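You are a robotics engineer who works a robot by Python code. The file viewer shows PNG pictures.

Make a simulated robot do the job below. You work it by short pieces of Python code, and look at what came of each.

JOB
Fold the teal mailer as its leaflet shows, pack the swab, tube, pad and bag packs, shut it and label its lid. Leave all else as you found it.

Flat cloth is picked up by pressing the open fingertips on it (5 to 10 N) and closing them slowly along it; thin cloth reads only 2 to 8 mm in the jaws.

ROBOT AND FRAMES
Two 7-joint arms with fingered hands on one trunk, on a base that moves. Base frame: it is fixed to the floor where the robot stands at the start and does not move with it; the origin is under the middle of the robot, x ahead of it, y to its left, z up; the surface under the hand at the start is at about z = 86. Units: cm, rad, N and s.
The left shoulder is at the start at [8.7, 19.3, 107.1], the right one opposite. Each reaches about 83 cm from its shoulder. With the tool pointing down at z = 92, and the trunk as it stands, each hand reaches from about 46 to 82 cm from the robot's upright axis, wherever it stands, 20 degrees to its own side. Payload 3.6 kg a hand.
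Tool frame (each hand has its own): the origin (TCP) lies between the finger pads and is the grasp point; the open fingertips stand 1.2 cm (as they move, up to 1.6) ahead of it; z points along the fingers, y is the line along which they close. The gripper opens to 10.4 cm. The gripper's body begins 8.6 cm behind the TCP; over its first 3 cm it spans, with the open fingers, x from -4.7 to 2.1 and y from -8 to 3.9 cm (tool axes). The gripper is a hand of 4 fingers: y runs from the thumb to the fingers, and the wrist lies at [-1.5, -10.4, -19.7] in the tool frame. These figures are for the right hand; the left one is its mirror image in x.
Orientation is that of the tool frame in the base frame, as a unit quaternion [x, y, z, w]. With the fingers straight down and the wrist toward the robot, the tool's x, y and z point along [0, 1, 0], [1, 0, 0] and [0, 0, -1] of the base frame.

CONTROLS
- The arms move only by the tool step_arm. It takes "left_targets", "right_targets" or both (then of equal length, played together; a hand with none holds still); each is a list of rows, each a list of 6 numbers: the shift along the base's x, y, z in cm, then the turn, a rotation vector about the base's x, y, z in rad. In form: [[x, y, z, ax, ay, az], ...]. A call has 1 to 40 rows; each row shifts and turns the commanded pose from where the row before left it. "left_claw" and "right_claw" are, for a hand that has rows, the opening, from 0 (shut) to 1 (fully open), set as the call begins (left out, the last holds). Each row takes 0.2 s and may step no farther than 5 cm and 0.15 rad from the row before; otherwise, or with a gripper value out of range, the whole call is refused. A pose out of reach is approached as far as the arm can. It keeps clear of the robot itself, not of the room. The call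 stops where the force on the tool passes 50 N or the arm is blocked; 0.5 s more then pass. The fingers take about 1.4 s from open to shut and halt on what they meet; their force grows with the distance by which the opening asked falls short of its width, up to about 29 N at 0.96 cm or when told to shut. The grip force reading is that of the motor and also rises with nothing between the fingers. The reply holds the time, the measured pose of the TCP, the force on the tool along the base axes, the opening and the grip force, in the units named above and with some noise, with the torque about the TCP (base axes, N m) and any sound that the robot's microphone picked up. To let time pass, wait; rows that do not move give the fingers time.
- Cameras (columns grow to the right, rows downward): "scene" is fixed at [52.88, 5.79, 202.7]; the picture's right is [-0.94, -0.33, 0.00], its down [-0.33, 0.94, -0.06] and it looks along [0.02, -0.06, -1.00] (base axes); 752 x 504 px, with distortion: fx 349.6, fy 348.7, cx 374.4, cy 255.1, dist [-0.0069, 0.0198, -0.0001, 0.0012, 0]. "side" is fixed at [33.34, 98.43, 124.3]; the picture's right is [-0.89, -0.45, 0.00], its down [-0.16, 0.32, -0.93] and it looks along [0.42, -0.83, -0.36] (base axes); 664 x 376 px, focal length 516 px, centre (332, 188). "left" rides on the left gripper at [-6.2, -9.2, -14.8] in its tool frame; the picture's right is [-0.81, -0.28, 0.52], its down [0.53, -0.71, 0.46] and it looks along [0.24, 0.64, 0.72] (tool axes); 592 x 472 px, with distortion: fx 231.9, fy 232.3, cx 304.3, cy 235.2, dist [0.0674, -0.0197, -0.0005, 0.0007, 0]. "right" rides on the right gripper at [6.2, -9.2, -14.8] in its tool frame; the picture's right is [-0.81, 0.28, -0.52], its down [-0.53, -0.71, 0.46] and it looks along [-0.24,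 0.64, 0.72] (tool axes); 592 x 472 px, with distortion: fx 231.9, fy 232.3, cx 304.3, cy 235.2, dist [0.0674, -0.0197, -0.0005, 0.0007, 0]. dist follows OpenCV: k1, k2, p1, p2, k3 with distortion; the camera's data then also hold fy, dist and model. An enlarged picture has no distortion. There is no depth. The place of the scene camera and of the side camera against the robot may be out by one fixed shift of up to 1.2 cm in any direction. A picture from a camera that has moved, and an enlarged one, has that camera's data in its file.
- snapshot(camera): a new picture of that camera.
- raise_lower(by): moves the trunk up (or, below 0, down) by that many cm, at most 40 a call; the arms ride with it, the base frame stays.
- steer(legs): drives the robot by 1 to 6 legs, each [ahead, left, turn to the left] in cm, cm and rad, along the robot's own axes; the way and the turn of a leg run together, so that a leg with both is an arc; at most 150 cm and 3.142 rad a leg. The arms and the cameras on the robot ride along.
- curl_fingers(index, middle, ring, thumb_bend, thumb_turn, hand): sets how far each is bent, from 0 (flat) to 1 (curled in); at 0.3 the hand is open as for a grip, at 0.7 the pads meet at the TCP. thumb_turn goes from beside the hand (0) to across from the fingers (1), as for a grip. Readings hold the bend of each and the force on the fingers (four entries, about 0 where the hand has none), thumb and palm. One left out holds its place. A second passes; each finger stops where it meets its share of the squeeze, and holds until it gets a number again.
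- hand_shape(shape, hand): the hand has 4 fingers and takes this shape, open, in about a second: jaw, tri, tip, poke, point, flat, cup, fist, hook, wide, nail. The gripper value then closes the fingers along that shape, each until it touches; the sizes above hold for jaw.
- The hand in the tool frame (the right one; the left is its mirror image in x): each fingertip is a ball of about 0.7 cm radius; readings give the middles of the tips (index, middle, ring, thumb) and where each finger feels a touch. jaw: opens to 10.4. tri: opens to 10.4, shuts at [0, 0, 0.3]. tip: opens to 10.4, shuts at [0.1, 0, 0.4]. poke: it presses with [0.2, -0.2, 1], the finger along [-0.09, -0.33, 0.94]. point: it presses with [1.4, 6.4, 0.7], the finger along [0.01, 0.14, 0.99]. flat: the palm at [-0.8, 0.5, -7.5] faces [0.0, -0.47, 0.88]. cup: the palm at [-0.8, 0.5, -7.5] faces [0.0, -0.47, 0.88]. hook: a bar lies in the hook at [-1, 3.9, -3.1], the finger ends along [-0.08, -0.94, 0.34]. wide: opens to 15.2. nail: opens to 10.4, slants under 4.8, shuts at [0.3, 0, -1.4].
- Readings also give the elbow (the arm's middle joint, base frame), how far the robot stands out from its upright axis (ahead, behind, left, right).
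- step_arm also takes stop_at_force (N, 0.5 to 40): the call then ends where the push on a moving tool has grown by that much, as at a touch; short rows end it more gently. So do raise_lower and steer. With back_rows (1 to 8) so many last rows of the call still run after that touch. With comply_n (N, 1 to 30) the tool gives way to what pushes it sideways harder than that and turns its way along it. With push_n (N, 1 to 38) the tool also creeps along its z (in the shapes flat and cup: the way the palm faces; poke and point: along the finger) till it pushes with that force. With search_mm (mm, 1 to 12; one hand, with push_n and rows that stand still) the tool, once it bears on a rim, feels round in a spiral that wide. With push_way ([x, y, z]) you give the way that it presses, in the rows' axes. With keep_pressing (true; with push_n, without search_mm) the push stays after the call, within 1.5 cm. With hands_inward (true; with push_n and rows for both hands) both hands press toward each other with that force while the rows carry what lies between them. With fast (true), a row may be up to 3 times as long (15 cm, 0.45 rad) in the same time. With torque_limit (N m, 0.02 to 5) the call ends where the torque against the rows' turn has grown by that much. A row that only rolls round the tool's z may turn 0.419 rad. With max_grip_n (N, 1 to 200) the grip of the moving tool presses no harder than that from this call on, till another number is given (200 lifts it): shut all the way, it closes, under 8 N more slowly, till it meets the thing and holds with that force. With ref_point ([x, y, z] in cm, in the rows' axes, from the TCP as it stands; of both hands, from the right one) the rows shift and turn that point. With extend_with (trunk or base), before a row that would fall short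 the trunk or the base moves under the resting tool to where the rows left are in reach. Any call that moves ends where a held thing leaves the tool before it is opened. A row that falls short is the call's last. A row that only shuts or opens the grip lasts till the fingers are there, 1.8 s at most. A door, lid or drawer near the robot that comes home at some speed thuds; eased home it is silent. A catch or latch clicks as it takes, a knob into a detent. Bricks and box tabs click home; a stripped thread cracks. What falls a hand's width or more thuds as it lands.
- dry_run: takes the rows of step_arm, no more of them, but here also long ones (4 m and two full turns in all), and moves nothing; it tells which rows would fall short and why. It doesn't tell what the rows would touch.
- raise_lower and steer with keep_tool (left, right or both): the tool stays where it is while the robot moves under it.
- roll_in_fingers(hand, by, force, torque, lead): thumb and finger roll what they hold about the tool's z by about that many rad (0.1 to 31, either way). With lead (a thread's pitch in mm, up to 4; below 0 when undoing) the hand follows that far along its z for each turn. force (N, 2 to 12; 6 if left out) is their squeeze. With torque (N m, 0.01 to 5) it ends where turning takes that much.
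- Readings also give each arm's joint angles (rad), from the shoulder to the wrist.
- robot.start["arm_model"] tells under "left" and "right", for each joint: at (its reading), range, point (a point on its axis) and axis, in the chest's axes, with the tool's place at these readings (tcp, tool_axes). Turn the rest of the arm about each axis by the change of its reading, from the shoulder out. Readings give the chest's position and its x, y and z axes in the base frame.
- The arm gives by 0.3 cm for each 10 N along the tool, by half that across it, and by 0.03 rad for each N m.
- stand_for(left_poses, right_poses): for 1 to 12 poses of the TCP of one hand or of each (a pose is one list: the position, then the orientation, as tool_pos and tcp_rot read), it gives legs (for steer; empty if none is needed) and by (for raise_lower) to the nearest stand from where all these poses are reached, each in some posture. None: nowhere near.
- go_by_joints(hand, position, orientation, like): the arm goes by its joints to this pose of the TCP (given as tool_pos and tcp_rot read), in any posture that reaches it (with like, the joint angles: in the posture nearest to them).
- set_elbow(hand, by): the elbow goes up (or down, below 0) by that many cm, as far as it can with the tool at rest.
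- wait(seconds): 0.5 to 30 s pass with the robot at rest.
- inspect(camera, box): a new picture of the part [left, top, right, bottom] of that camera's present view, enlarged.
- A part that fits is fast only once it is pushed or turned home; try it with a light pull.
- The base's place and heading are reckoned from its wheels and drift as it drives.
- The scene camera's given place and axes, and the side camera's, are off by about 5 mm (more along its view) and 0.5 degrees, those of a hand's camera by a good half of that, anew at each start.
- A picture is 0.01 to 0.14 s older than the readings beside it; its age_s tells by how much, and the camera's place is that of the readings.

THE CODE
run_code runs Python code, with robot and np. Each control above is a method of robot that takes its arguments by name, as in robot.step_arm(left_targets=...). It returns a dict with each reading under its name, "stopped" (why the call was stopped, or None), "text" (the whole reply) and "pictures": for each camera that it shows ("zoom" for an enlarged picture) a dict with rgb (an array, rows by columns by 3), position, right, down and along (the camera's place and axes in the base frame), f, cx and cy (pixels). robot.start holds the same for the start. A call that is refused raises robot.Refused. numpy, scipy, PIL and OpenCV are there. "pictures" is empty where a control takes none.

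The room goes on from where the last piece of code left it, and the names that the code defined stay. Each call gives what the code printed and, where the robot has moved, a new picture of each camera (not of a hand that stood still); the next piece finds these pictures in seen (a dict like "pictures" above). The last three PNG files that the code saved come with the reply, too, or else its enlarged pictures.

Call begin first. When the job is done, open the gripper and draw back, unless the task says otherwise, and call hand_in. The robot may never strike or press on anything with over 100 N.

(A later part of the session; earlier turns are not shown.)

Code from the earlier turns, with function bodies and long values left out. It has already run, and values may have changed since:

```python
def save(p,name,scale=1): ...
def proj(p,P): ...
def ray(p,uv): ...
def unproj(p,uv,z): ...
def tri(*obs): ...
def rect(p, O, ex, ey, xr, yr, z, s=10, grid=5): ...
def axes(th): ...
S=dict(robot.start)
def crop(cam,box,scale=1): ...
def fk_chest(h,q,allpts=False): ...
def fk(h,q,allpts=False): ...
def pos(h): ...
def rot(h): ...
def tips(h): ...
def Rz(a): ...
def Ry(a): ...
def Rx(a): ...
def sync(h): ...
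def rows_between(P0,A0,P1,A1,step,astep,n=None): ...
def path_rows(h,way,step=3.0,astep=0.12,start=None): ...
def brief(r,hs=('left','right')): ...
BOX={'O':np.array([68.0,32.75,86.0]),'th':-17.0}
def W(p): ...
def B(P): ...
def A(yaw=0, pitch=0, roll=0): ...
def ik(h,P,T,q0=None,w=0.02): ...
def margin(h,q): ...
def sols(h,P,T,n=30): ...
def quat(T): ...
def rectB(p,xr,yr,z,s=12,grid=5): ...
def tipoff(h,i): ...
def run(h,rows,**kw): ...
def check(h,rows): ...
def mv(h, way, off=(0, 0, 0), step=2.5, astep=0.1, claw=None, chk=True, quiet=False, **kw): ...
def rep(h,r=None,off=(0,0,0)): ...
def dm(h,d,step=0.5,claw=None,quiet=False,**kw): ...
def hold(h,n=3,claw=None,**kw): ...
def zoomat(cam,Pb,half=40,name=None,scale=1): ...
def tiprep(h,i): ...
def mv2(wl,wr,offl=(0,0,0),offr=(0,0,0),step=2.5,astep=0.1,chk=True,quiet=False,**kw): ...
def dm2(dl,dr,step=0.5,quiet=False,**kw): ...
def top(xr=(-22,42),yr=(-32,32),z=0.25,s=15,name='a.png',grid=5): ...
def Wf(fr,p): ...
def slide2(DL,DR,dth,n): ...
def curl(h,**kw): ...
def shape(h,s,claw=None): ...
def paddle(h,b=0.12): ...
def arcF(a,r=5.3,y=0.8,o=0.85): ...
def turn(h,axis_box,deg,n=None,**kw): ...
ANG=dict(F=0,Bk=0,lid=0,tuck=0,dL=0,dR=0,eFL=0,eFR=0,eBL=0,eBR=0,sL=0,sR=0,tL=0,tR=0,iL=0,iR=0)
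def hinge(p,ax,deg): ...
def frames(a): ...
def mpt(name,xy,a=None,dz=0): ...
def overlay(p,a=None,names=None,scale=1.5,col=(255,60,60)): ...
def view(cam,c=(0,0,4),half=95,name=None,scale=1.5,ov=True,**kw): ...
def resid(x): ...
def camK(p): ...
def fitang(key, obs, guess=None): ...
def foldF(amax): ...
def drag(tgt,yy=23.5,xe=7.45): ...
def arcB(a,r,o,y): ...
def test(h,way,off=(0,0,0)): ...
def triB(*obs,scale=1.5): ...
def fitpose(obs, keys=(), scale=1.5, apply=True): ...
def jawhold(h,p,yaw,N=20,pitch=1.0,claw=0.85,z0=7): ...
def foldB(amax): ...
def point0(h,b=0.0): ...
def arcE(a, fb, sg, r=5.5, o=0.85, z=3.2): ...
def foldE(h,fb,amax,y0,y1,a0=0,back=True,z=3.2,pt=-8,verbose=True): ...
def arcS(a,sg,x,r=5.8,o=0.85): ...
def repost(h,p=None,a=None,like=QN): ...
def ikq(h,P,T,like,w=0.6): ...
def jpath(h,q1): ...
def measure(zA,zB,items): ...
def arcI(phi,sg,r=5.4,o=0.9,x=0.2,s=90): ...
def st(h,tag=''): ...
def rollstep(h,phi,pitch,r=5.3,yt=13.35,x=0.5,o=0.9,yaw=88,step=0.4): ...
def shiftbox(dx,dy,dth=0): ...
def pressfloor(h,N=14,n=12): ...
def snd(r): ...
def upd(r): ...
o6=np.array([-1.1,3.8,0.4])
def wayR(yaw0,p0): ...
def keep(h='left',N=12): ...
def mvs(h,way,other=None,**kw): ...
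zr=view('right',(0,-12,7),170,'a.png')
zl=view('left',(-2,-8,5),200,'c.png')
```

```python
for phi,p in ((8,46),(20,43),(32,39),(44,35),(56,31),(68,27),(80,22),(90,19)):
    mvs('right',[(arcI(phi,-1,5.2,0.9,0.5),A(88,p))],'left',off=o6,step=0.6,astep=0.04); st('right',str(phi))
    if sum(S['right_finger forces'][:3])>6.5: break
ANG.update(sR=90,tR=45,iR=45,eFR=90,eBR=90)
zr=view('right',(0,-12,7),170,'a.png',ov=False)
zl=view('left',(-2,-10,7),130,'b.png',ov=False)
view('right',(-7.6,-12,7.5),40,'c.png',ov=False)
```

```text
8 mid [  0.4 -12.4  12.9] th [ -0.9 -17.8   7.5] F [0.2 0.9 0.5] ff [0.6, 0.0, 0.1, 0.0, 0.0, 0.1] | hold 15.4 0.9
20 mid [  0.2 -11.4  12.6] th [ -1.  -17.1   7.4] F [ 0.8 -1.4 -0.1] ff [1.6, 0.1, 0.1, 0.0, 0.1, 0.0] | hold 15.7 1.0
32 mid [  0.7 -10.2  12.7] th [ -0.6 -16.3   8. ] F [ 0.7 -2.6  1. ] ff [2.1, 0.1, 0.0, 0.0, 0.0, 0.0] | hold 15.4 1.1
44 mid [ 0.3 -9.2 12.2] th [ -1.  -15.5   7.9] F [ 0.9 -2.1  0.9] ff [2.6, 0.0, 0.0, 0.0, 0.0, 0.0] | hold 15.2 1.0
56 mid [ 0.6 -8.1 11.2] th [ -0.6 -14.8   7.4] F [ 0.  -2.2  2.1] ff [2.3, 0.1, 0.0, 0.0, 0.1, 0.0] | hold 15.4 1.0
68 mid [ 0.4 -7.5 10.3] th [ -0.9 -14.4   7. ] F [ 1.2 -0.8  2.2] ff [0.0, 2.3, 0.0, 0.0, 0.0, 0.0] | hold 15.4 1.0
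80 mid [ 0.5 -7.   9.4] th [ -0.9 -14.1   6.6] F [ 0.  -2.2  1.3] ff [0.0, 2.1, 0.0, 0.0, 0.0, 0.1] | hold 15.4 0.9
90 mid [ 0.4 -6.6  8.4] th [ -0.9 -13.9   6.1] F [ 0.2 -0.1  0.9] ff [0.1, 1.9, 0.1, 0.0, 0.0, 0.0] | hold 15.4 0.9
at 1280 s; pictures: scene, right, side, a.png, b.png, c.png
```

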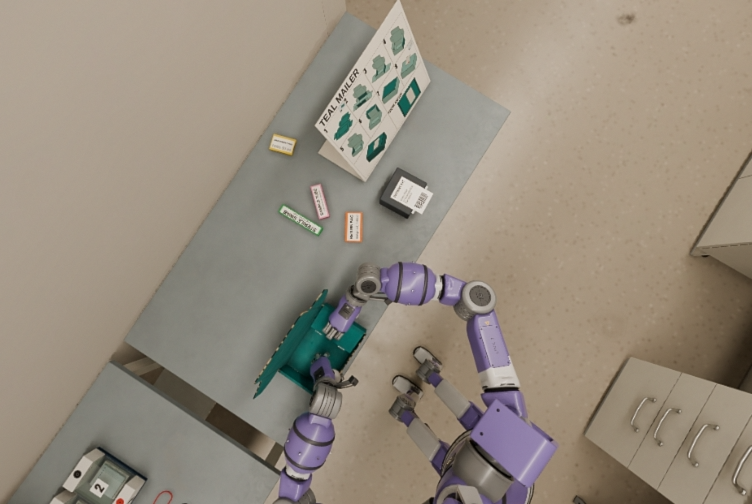

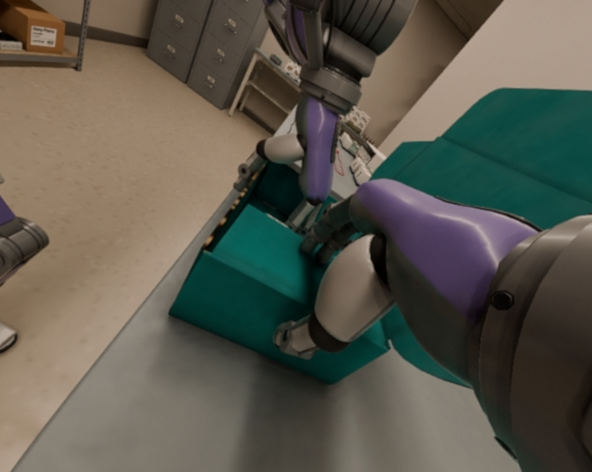

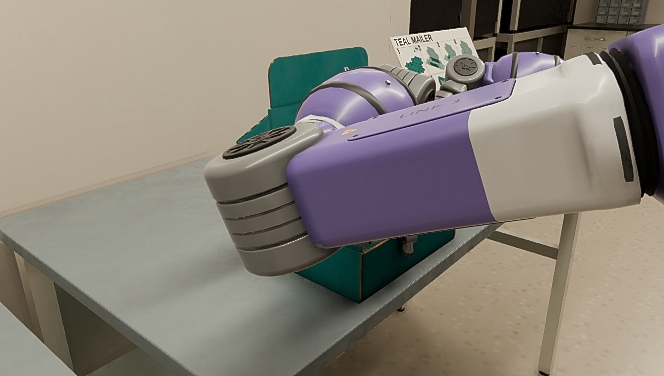

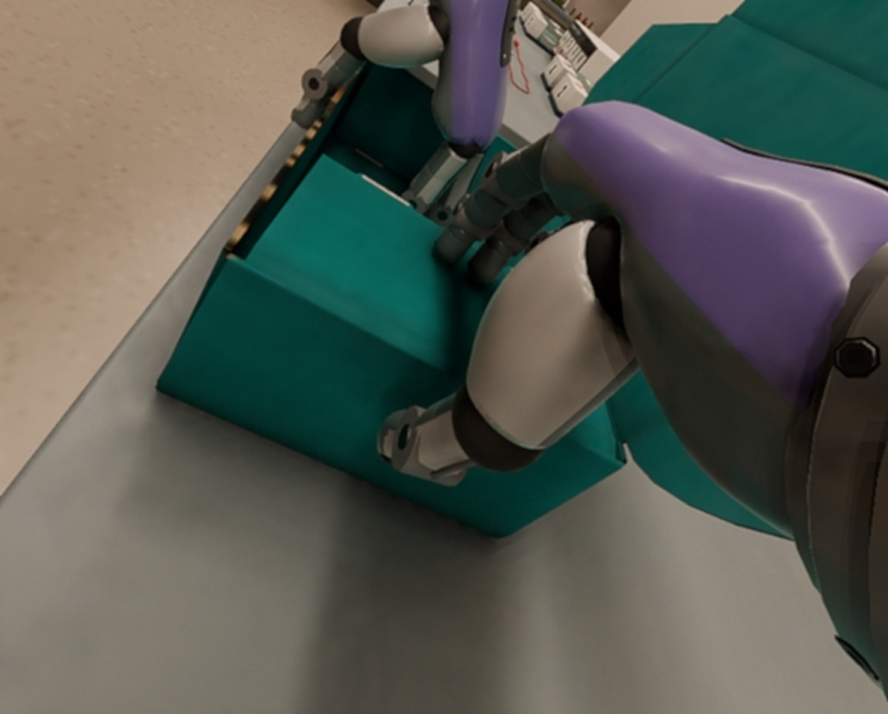

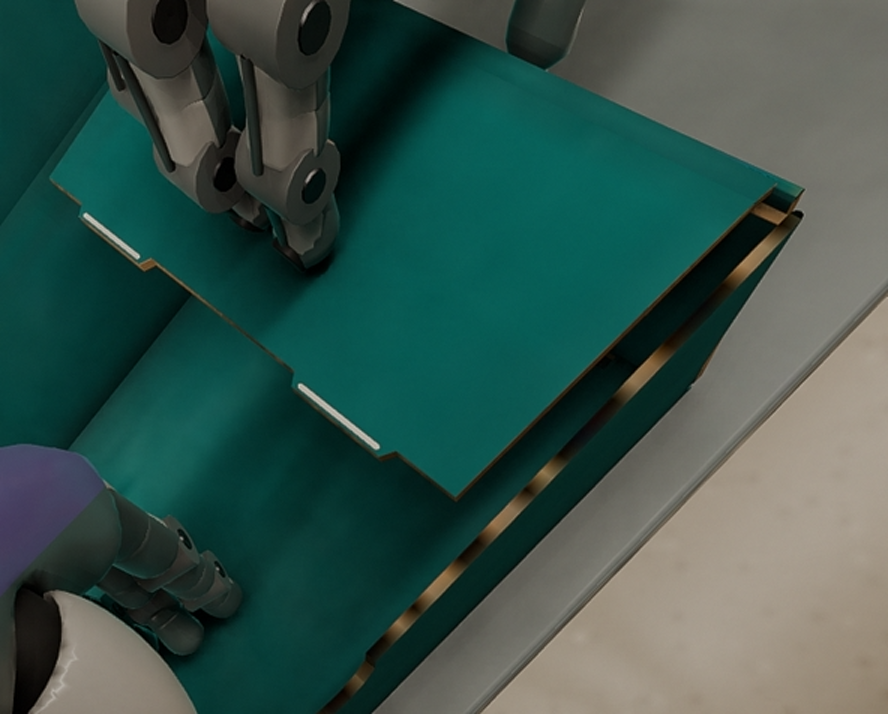

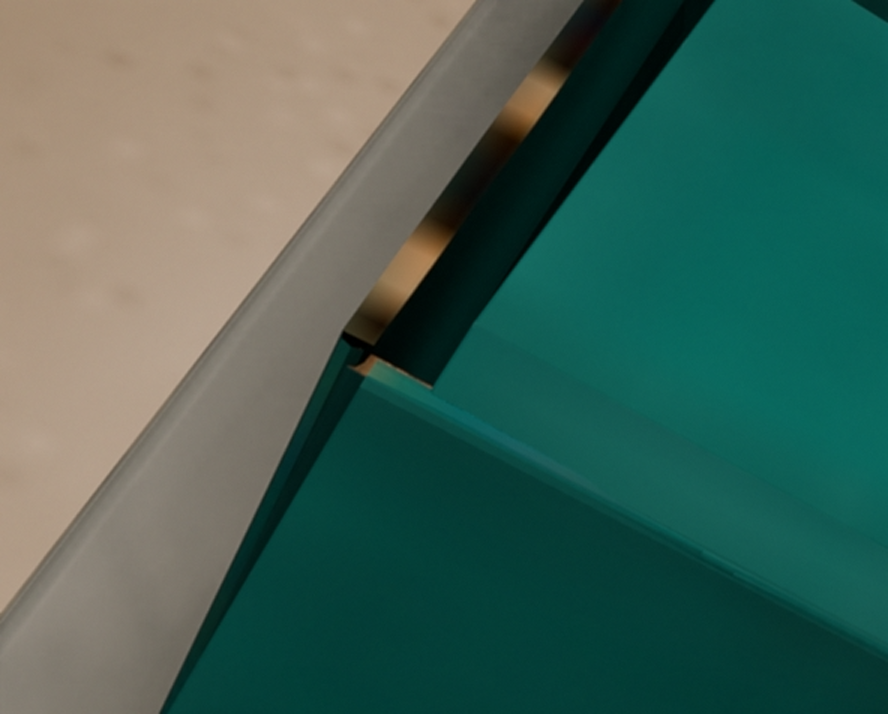

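```python
for phi,p in ((99,17),(108,15),(117,13),(126,11),(134,9),(142,7),(150,5),(157,3)):
    r=rollstep('right',phi,p,r=4.9,yt=13.4); keep('left')
    if sum(S['right_finger forces'][:3])>9: break
zl=view('left',(-2,-11,4),130,'b.png',ov=False)
view('right',(-7.6,-12,7.5),60,'c.png',ov=False)
```

```text
phi 99 c 0.53 mid [ 0.4 -6.9  7.7] th [ -0.8 -13.4   5.8] F [-0.8 -0.5  2.4] ff [0.0, 1.5, 0.0, 0.0, 0.1, 0.0] | hold 15.2 0.9
phi 108 c 0.52 mid [ 0.5 -6.7  6.8] th [ -0.8 -13.4   5. ] F [-0.1 -0.4  2.8] ff [0.0, 1.7, 0.0, 0.0, 0.0, 0.0] | hold 15.3 1.0
phi 117 c 0.50 mid [ 0.6 -6.9  6.2] th [ -0.7 -13.4   4.8] F [-0.6  0.   1.9] ff [0.1, 1.6, 0.0, 0.0, 0.1, 0.0] | hold 15.4 1.0
phi 126 c 0.47 mid [ 0.6 -7.1  5.3] th [ -0.7 -13.4   4.2] F [-0.4  0.5  3.3] ff [1.0, 1.6, 0.0, 0.0, 0.0, 0.1] | hold 15.4 0.9
phi 134 c 0.43 mid [ 0.3 -7.4  4.9] th [ -1.  -13.5   4.1] F [0.7 2.4 2.6] ff [1.2, 1.8, 0.1, 0.0, 0.0, 0.0] | hold 15.4 1.1
phi 142 c 0.38 mid [ 0.6 -8.1  4.2] th [ -0.7 -13.5   3.6] F [-0.8  2.1  2.4] ff [1.0, 1.7, 0.1, 0.0, 0.1, 0.0] | hold 15.5 0.9
phi 150 c 0.33 mid [ 0.5 -8.5  3.8] th [ -0.7 -13.5   3.5] F [0.6 2.1 1.6] ff [0.9, 1.6, 0.3, 0.1, 0.0, 0.1] | hold 15.8 1.1
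phi 157 c 0.28 mid [ 0.4 -9.2  3.2] th [ -0.9 -12.7   3.4] F [-0.4  0.2  2. ] ff [1.4, 0.8, 0.7, 0.0, 1.8, 0.0] | hold 16.0 1.4
at 1287 s; pictures: scene, right, side, b.png, c.png
```

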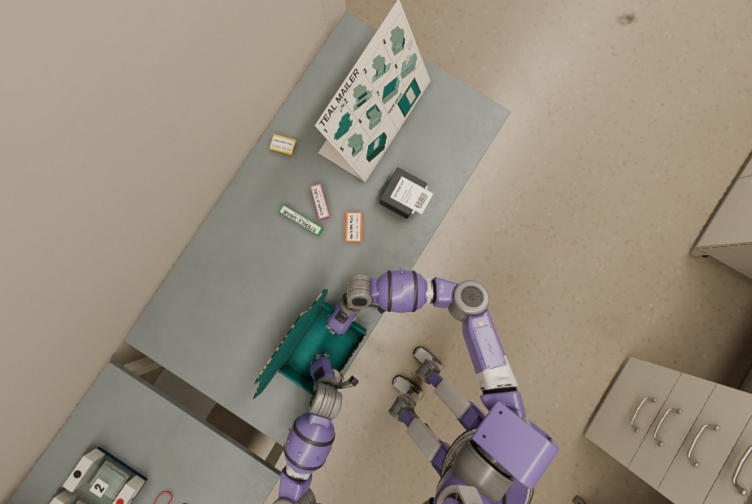

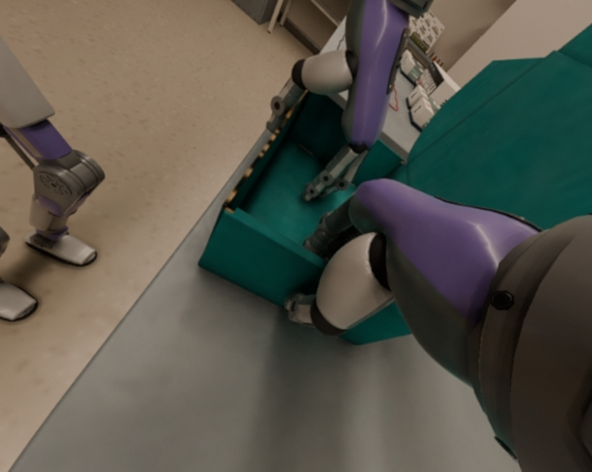

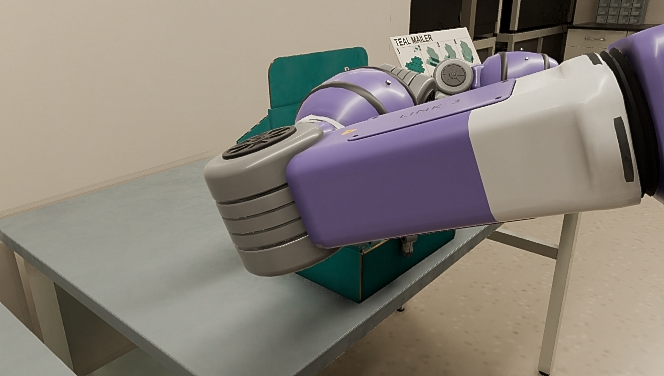

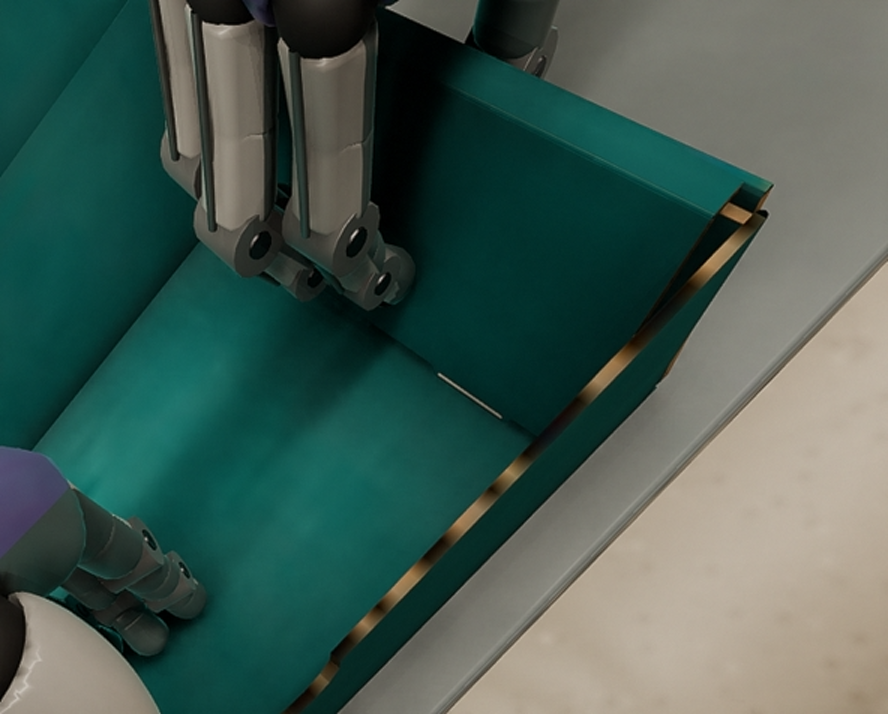

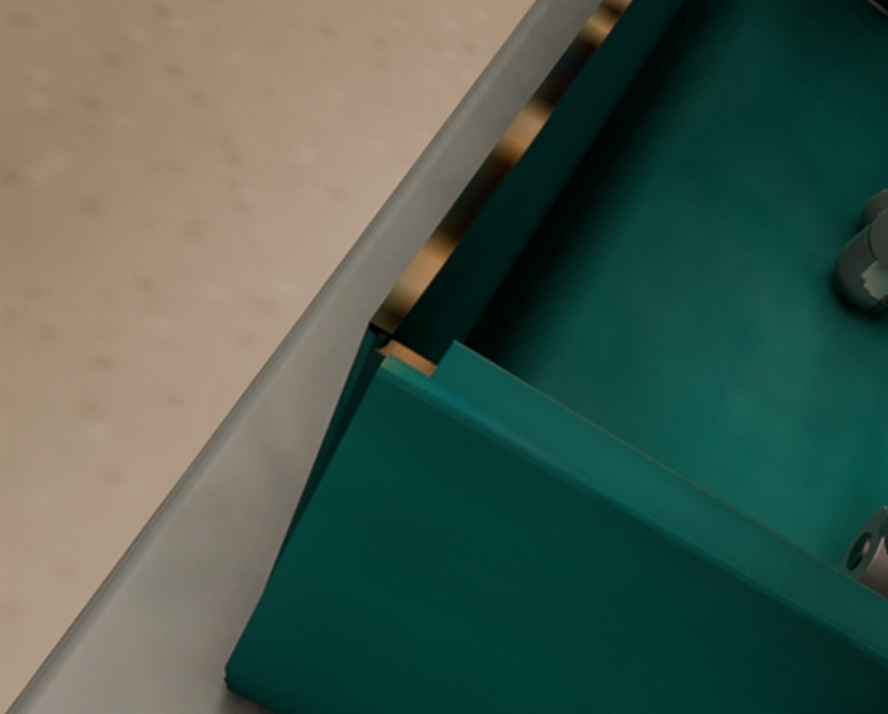

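```python
clicked=False
for phi,p in ((163,2),(168,1),(172,0),(176,0),(180,0)):
    r=rollstep('right',phi,p,r=4.9,yt=13.15); r2=hold('right',2); st('right','  '); keep('left')
    if 'click' in r['text']+r2['text']: clicked=True; break
    if sum(S['right_finger forces'][:3])>20: break
print(S['right_width'],S['right_gripper_force'])
zl=view('left',(-3,-11,3),80,'b.png',ov=False)
view('right',(-7.6,-12,7.5),60,'c.png',ov=False)
```

```text
phi 163 c 0.21 mid [ 0.6 -9.2  3.1] th [ -0.6 -12.7   3.2] F [-1.6  2.6  2.4] ff [5.1, 3.3, 2.0, 0.1, 7.4, 0.1] | hold 16.0 1.3
   mid [ 0.7 -9.1  3.2] th [ -0.6 -12.7   3.2] F [0.3 3.1 2.9] ff [3.9, 2.5, 1.7, 0.0, 4.0, 0.1] | hold 15.9 1.1
phi 168 c 0.17 mid [ 0.6 -9.6  3. ] th [ -0.7 -12.9   3.2] F [1.  7.2 7.2] ff [11.2, 6.1, 3.6, 0.0, 12.0, 0.0] | hold 16.2 1.2
   mid [ 0.6 -9.4  3.1] th [ -0.7 -12.8   3.2] F [1.1 6.5 6.5] ff [9.6, 6.1, 3.0, 0.1, 10.6, 0.0] | hold 16.1 1.2
phi 172 c 0.14 mid [ 0.6 -9.5  3.2] th [ -0.8 -12.7   3.4] F [ 2.4  7.8 11.6] ff [16.3, 9.6, 4.1, 0.0, 19.3, 0.0] | hold 16.1 1.0
   mid [ 0.5 -9.5  3.2] th [ -0.8 -12.7   3.4] F [ 2.5  7.1 10.8] ff [14.5, 8.8, 4.0, 0.0, 16.8, 0.0] | hold 15.8 0.8
2.2 21.7
at 1292 s; pictures: scene, right, side, b.png, c.png
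```

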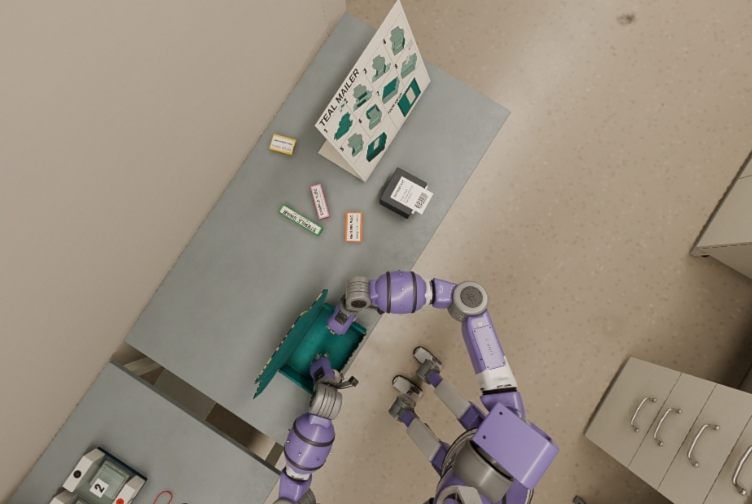

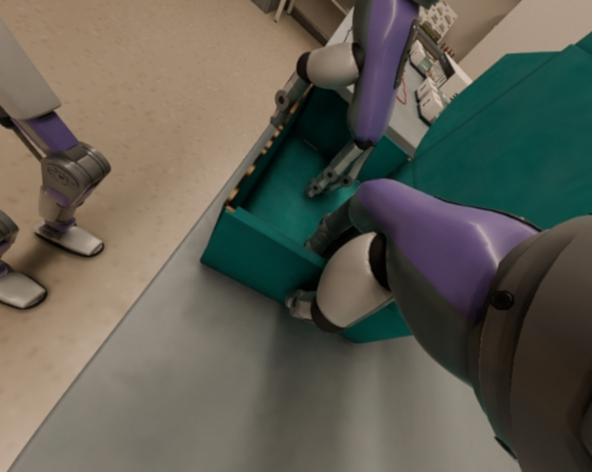

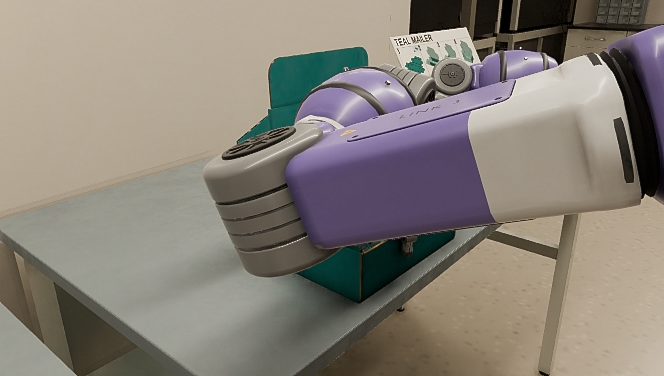

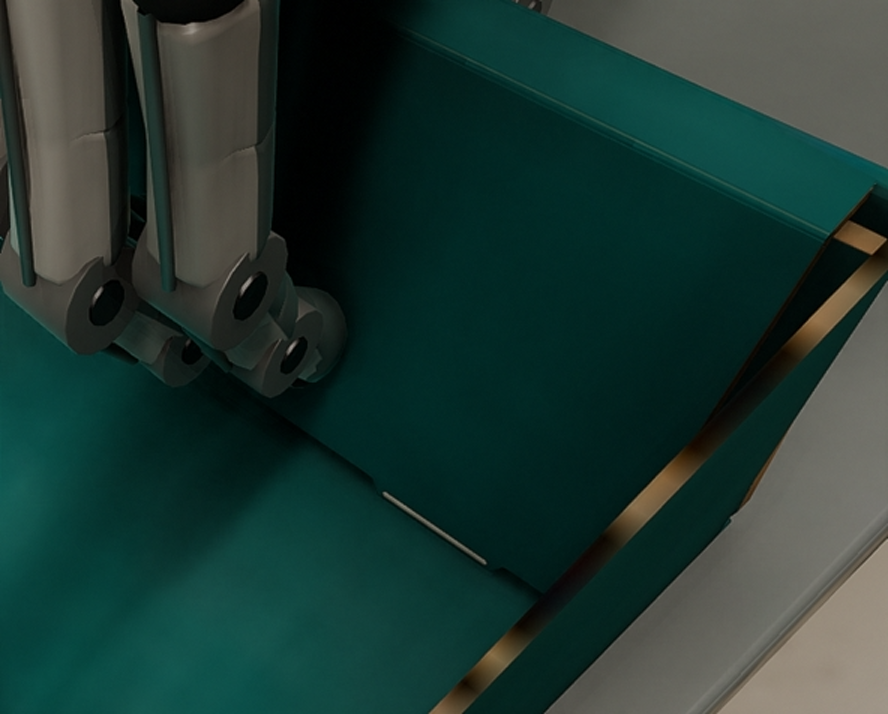

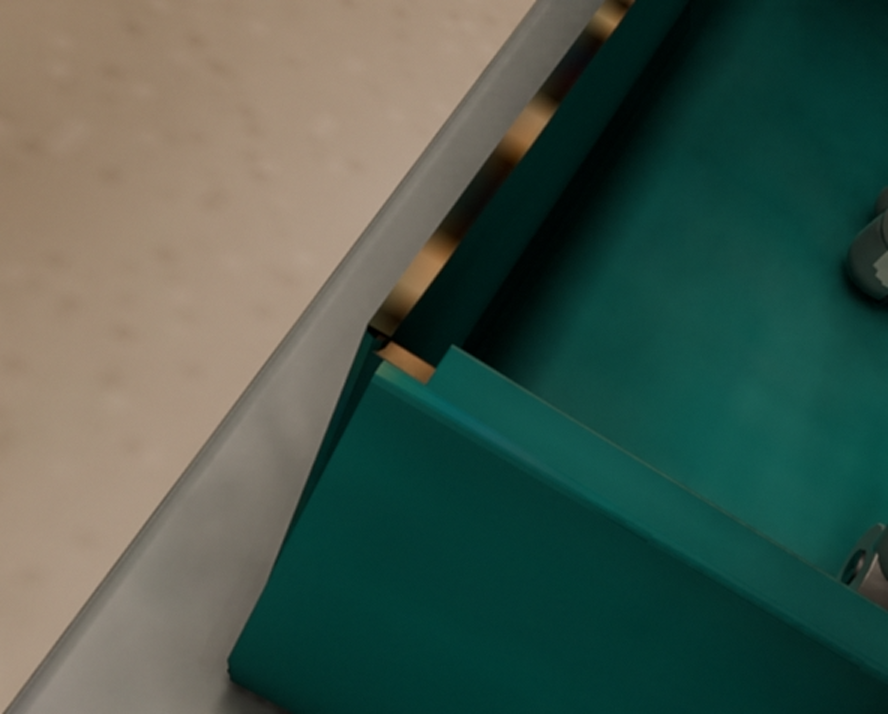

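```python
for i in range(6):
    r=dm('right',(0,0.04,0.2),step=0.1,quiet=True); st('right'); print('    w',S['right_width']); keep('left')
    if 'click' in r['text']: break
    if (np.array(S['right_wrist_force'])[2])<-3.5 or S['right_width']<1.7: break
zl=view('left',(-3,-11,3),80,'b.png',ov=False)
```

```text
mid [ 0.6 -9.5  3.1] th [ -0.6 -12.7   3.3] F [4.  6.6 5.6] ff [13.3, 7.7, 3.7, 0.0, 16.5, 0.1] | hold 16.3 1.0
    w 2.18
 mid [ 0.4 -9.6  3.2] th [ -0.9 -12.8   3.2] F [2.  6.  4.1] ff [12.5, 7.4, 3.3, 0.1, 16.5, 0.0] | hold 15.8 0.8
    w 2.21
 mid [ 0.4 -9.6  3.2] th [ -0.9 -12.9   3.3] F [1.6 4.  0.7] ff [11.2, 6.9, 3.0, 0.0, 16.4, 0.0] | hold 16.0 1.0
    w 2.2
 mid [ 0.3 -9.9  3.1] th [ -1.  -12.9   3.3] F [ 0.3  4.  -2.8] ff [10.4, 5.5, 2.2, 0.0, 14.2, 0.1] | hold 15.9 1.0
    w 2.12
 mid [  0.2 -10.    3.4] th [ -1.  -13.    3.6] F [-0.3  3.9 -5.7] ff [7.9, 4.1, 2.0, 0.0, 10.5, 0.0] | hold 16.1 1.1
    w 2.05
at 1297 s; pictures: scene, side, b.png
```

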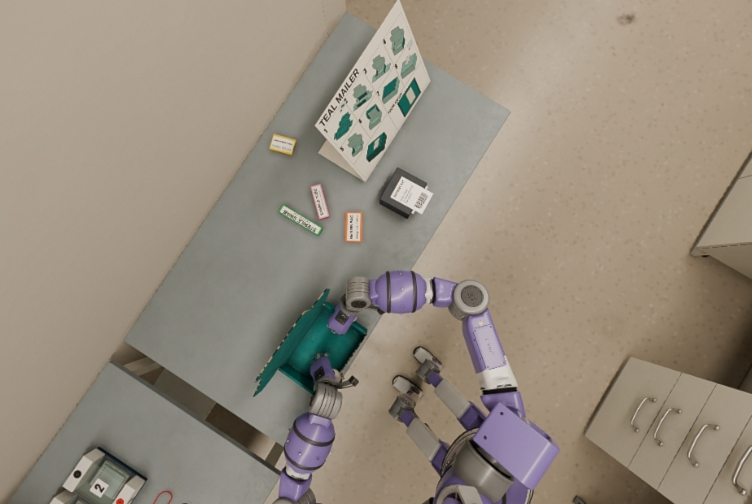

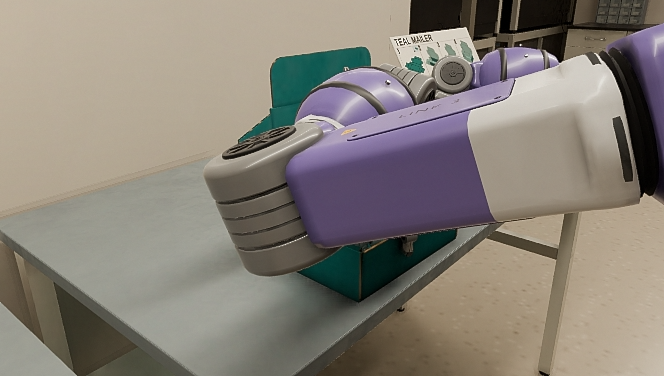

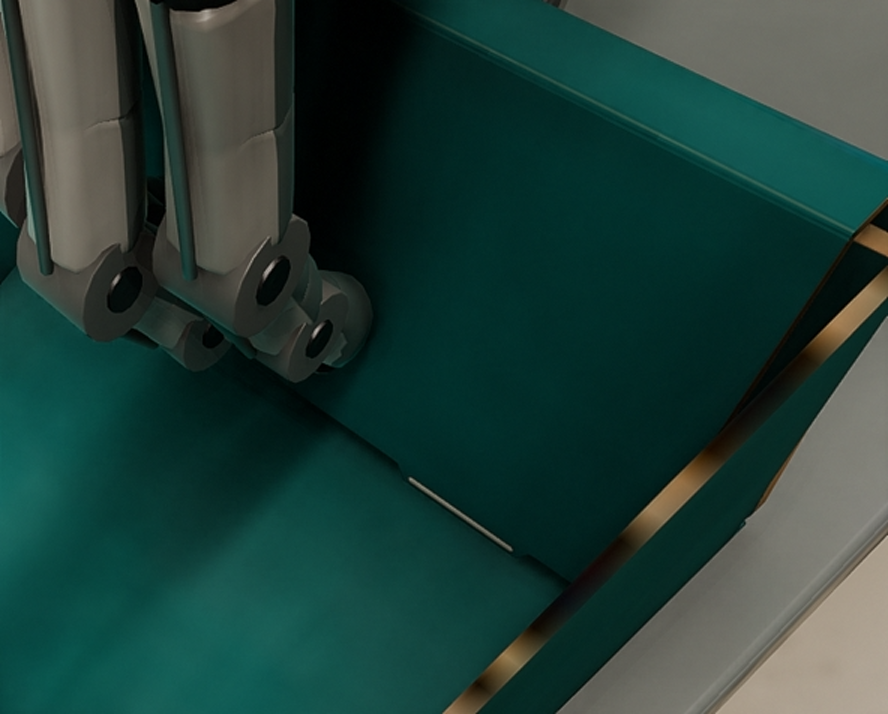

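```python
for c in (0.105,0.07,0.035,0.0):
    F=np.array(S['right_wrist_force'])@Rz(BOX['th'])
    dz=float(np.clip((F[2]+4)*0.04,-0.15,0.2)); dy=-0.17+float(np.clip(F[1]*0.02,-0.1,0.1))
    r=dm('right',(0,dy,dz),step=0.1,claw=c,quiet=True); r2=hold('right',3); st('right',str(c)); print('    w',S['right_width']); keep('left')
    if 'click' in r['text']+r2['text']: break
zl=view('left',(-3,-11,3),80,'b.png',ov=False)
view('left',(-4.1,-11.5,0.4),25,'c.png',ov=False)
```

```text
0.105 mid [  0.3 -10.3   3.3] th [ -1.  -13.    3.5] F [-0.5 -0.1 -6.2] ff [6.4, 3.2, 0.9, 0.1, 10.8, 0.0] | hold 16.3 1.1
    w 1.6
0.07 mid [  0.3 -10.6   3.4] th [ -1.  -12.9   3.5] F [ 0.2  0.1 -4.7] ff [6.3, 2.6, 1.6, 0.0, 10.8, 0.1] | hold 16.4 1.1
    w 1.21
0.035 mid [  0.3 -10.9   3.3] th [ -0.8 -12.9   3.4] F [-1.7  1.5 -3.8] ff [8.2, 3.8, 2.7, 0.0, 13.2, 0.0] | hold 16.0 0.7
    w 0.92
0.0 mid [  0.3 -11.2   3.3] th [ -0.8 -12.9   3.7] F [-0.7  4.8 -3. ] ff [14.9, 8.6, 4.3, 0.0, 23.0, 0.0] | hold 16.9 2.3
    w 0.77
at 1304 s; pictures: scene, right, side, b.png, c.png
```

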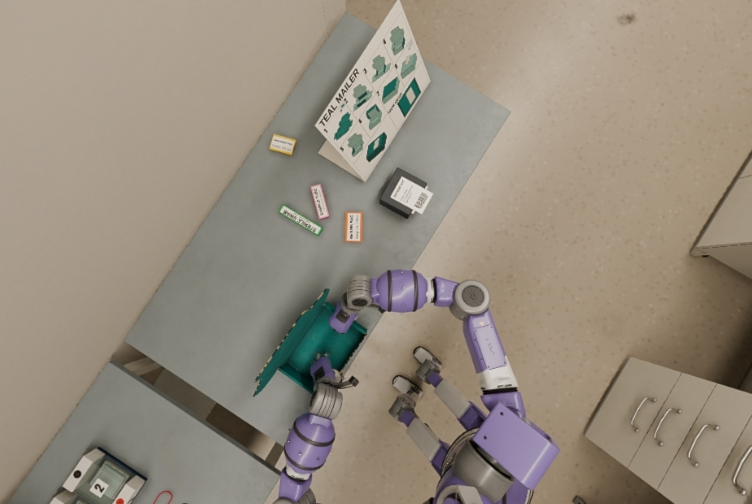

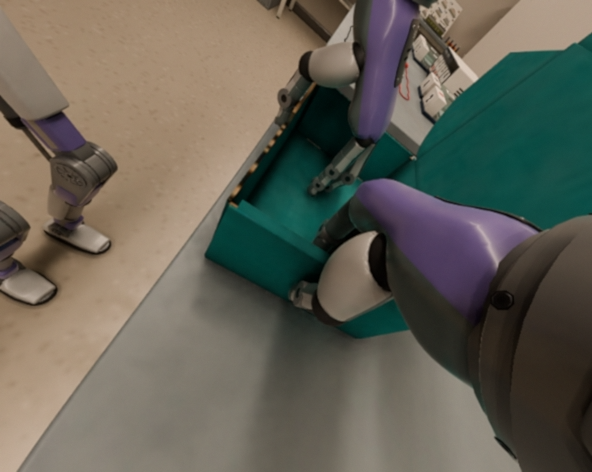

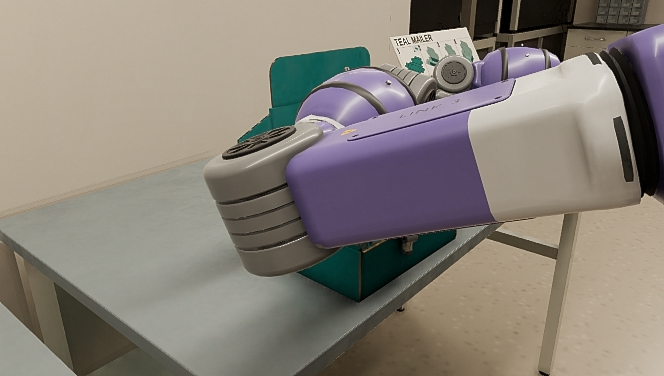

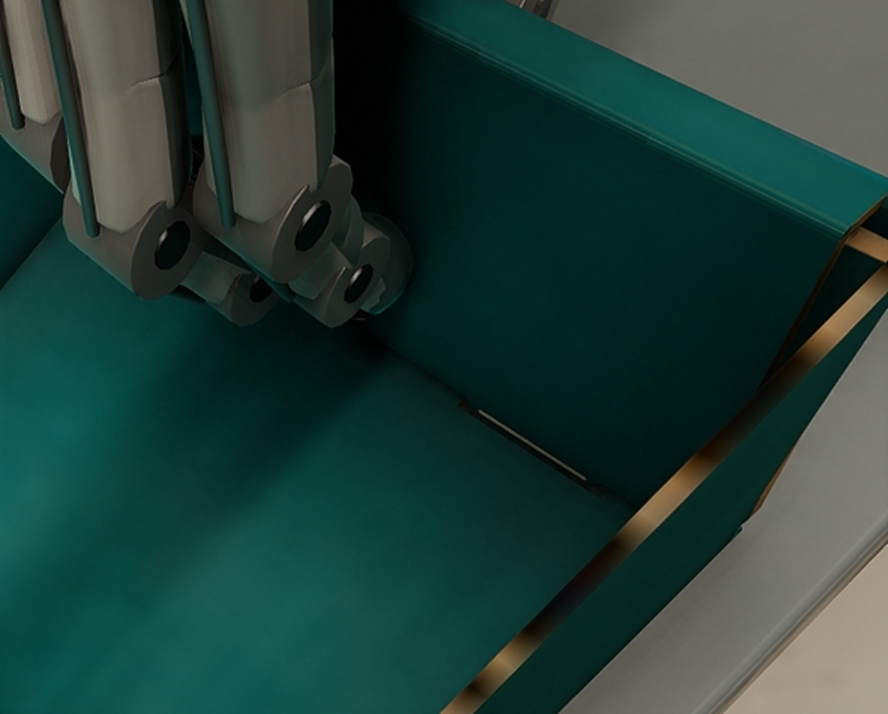

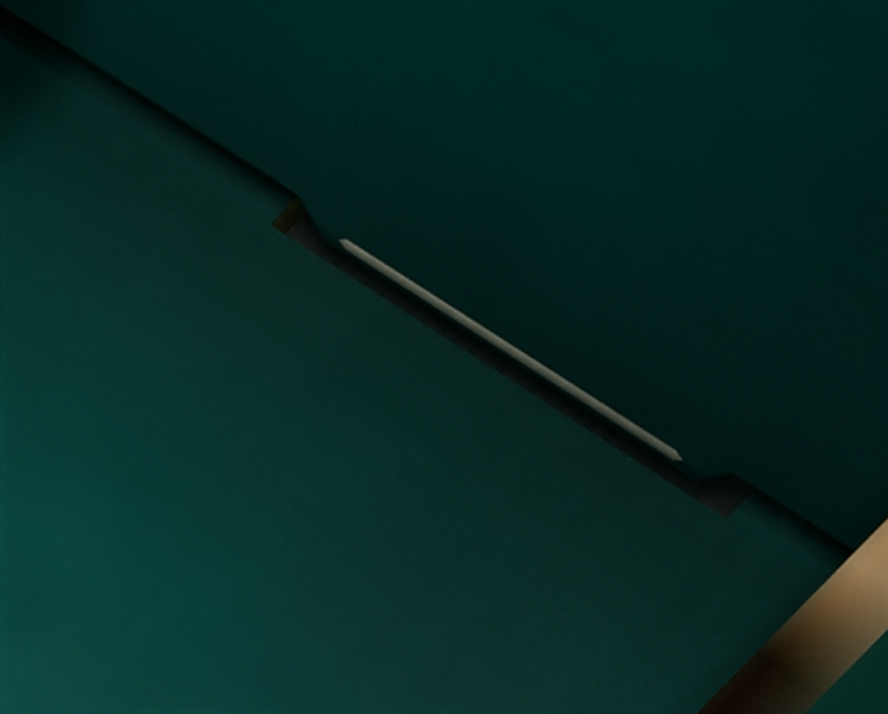

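```python
r=dm('right',(0,0.1,-0.15),step=0.1,claw=0.04,quiet=True); hold('right',2); st('right'); 
for i in range(4):
    r=dm('right',(0,0,-0.2),step=0.1,quiet=True); st('right'); keep('left')
    if 'click' in r['text']: break
view('left',(-4.1,-11.5,0.4),25,'c.png',ov=False)
```

```text
mid [  0.3 -11.    3.4] th [ -0.9 -13.    3.6] F [-0.9  2.7 -0.7] ff [6.1, 3.7, 1.5, 0.0, 8.5, 0.0] | hold 17.3 2.0
 mid [  0.3 -10.9   3.2] th [ -0.9 -12.8   3.4] F [0.2 2.8 1.7] ff [7.3, 4.3, 1.9, 0.0, 10.9, 0.0] | hold 16.4 2.4
 mid [  0.3 -10.9   3.2] th [ -0.9 -12.8   3.3] F [-1.1  1.7  6.5] ff [8.1, 4.7, 2.4, 0.0, 12.9, 0.0] | hold 16.4 2.0
 mid [  0.3 -10.9   3.2] th [ -0.9 -12.8   3.3] F [-0.3  0.2  6.9] ff [7.8, 4.0, 2.1, 0.0, 13.9, 0.1] | hold 15.9 2.0
   >> heard: click, click
 mid [  0.3 -11.    3.2] th [ -0.9 -12.8   3.2] F [-1.1  1.1 12.1] ff [8.6, 4.8, 2.5, 0.0, 14.4, 0.0] | hold 16.1 1.8
at 1309 s; pictures: scene, side, c.png
```

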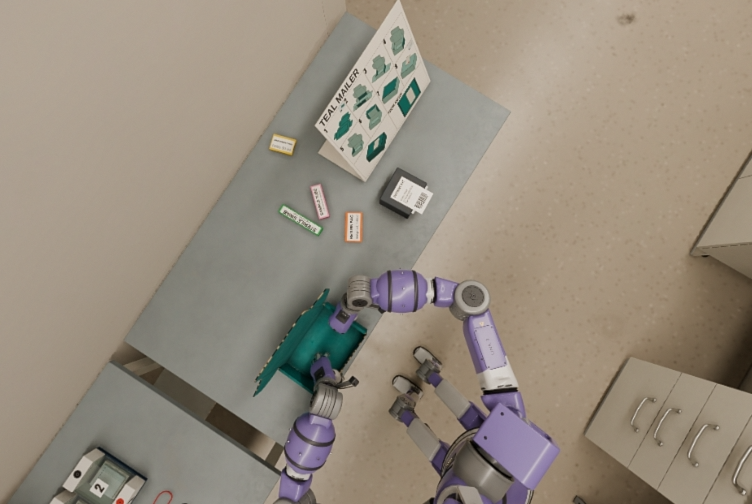

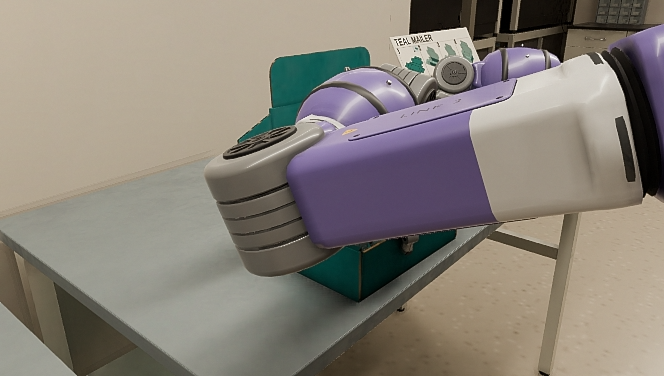

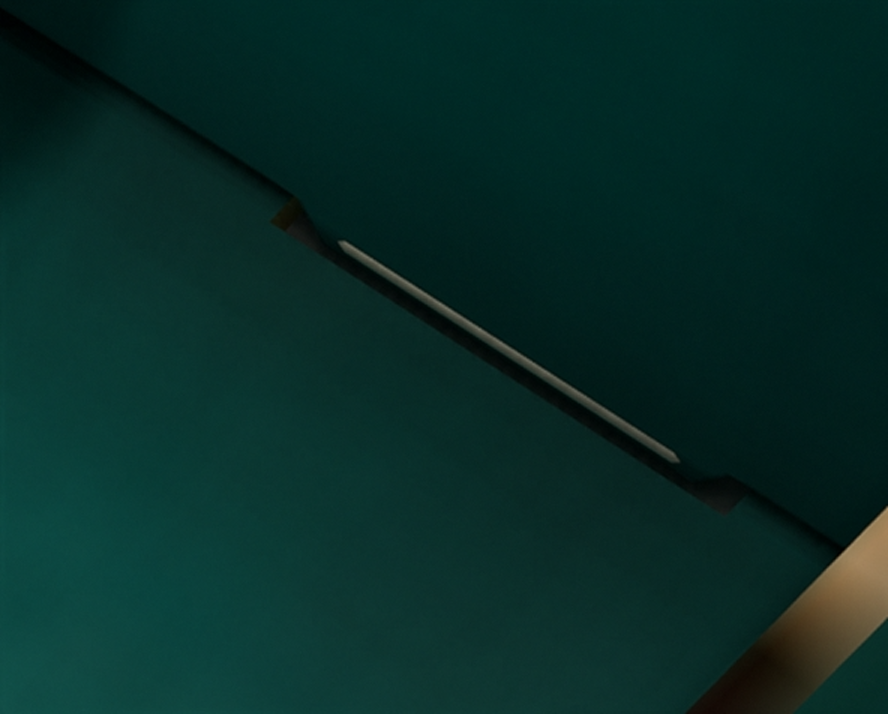

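```python
dm('right',(0,0,0.4),step=0.2,quiet=True)
hold('right',4,claw=0.35); st('right'); keep('left')
mvs('right',[((-1,-12,11),None),((-3,-18,15),A(70,10))],'left',step=1.2)
ANG.update(tR=90,iR=90,F=88,Bk=87)
rep('right'); st('left')
zr=view('right',(2,-5,10),230,'a.png')
zl=view('left',(-2,-8,5),200,'b.png')
```

```text
>> heard: click, click
 mid [ 0.5 -9.6  3.1] th [ -0.9 -14.5   3.4] F [-0.8  0.4  0.8] ff [0.1, 0.0, 0.0, 0.0, 0.0, 0.0] | hold 16.3 1.9
  right pt [ -3.26 -18.16  14.73] F [ 0.1 -0.4 -1.3] ff [0.1, 0.0, 0.0, 0.1, 0.0, 0.1] w 3.71 
 mid [-1.8  3.2  1.2] th [-9.   3.7  4.9] F [-2.1 -1.4 17.4] ff [0.0, 16.8, 0.0, 0.0, 2.1, 0.0] | hold 0.0 0.0
at 1316 s; pictures: scene, right, side, a.png, b.png
```

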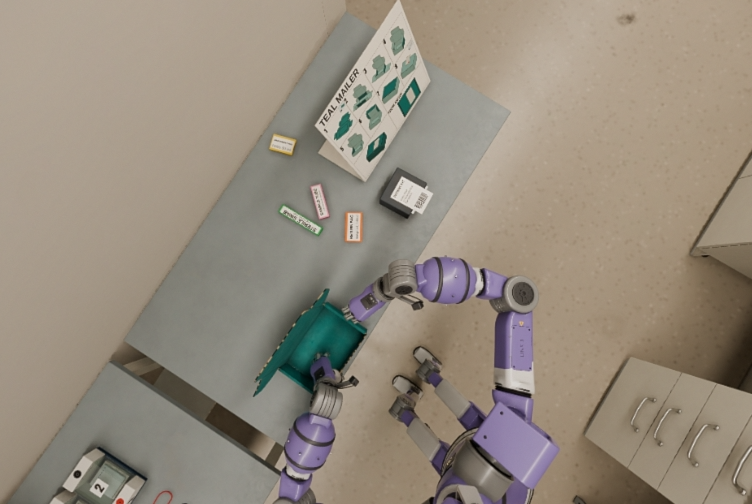

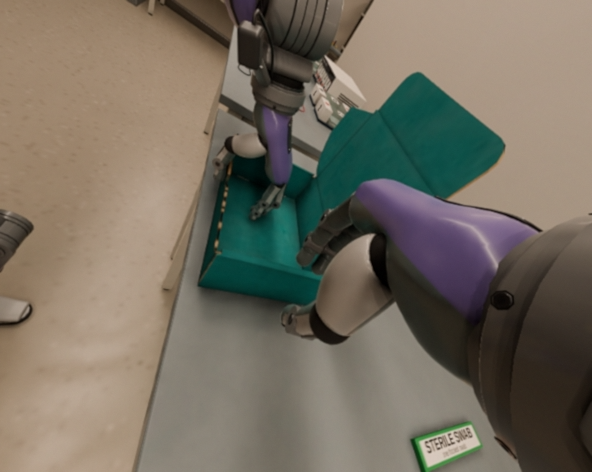

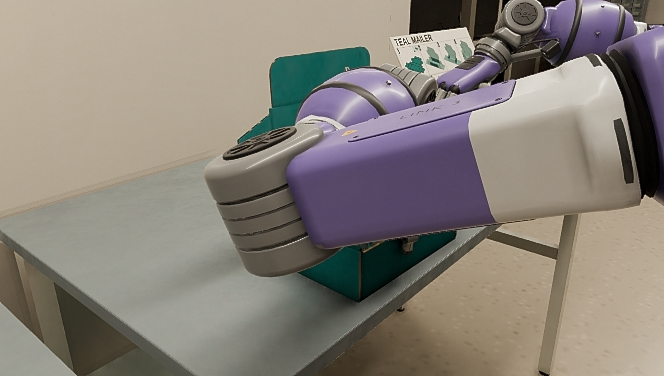

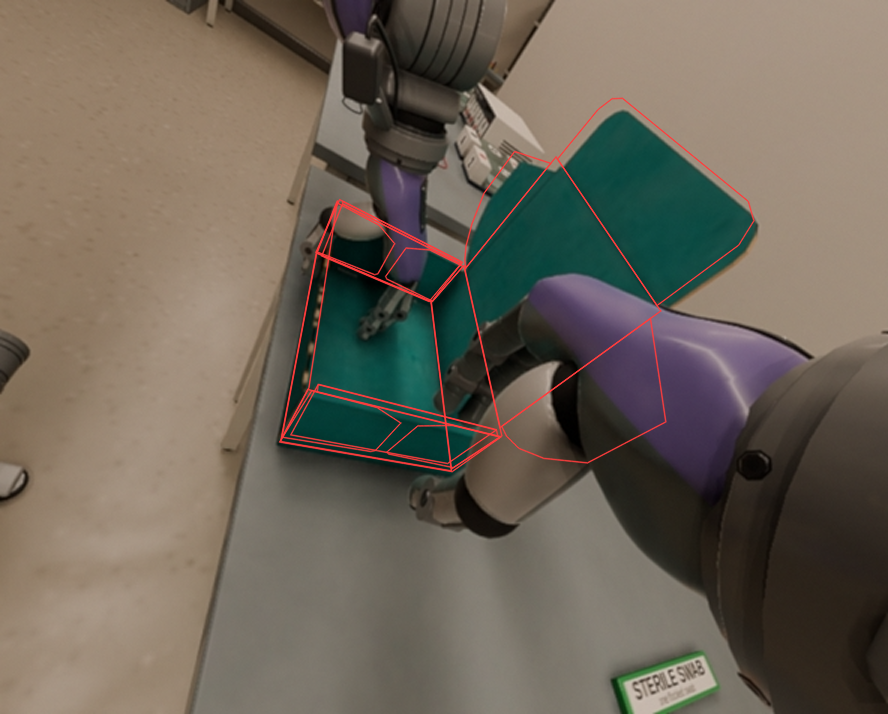

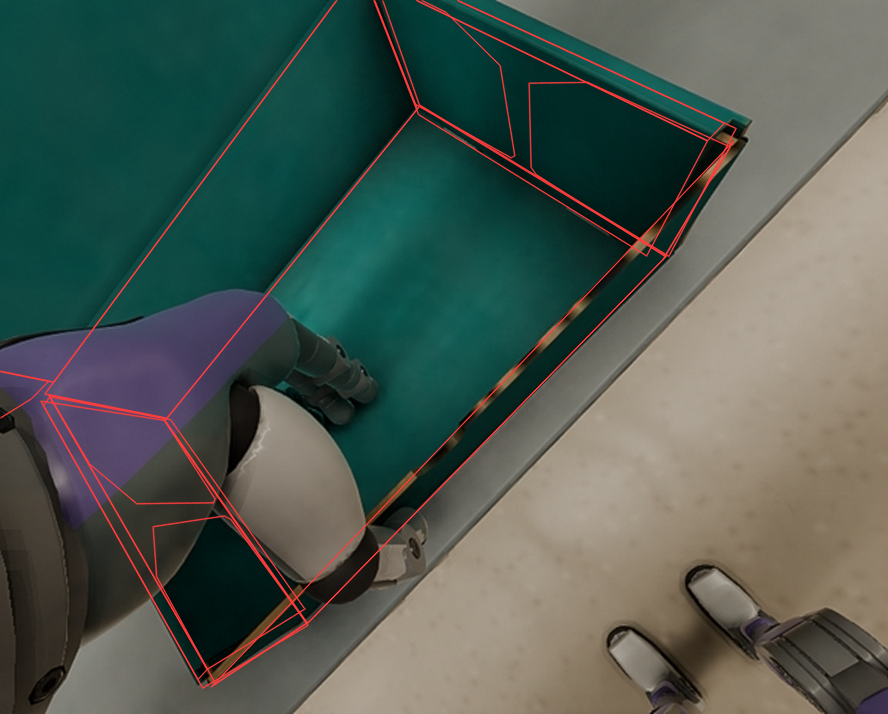

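```python
view('left',(-4.1,-11.5,0.4),25,'a.png',ov=False)
view('left',(4.1,-11.5,0.4),25,'b.png',ov=False)
view('right',(0,11.5,0.4),40,'c.png',ov=False)
```

```text
at 1316 s; pictures: a.png, b.png, c.png
```

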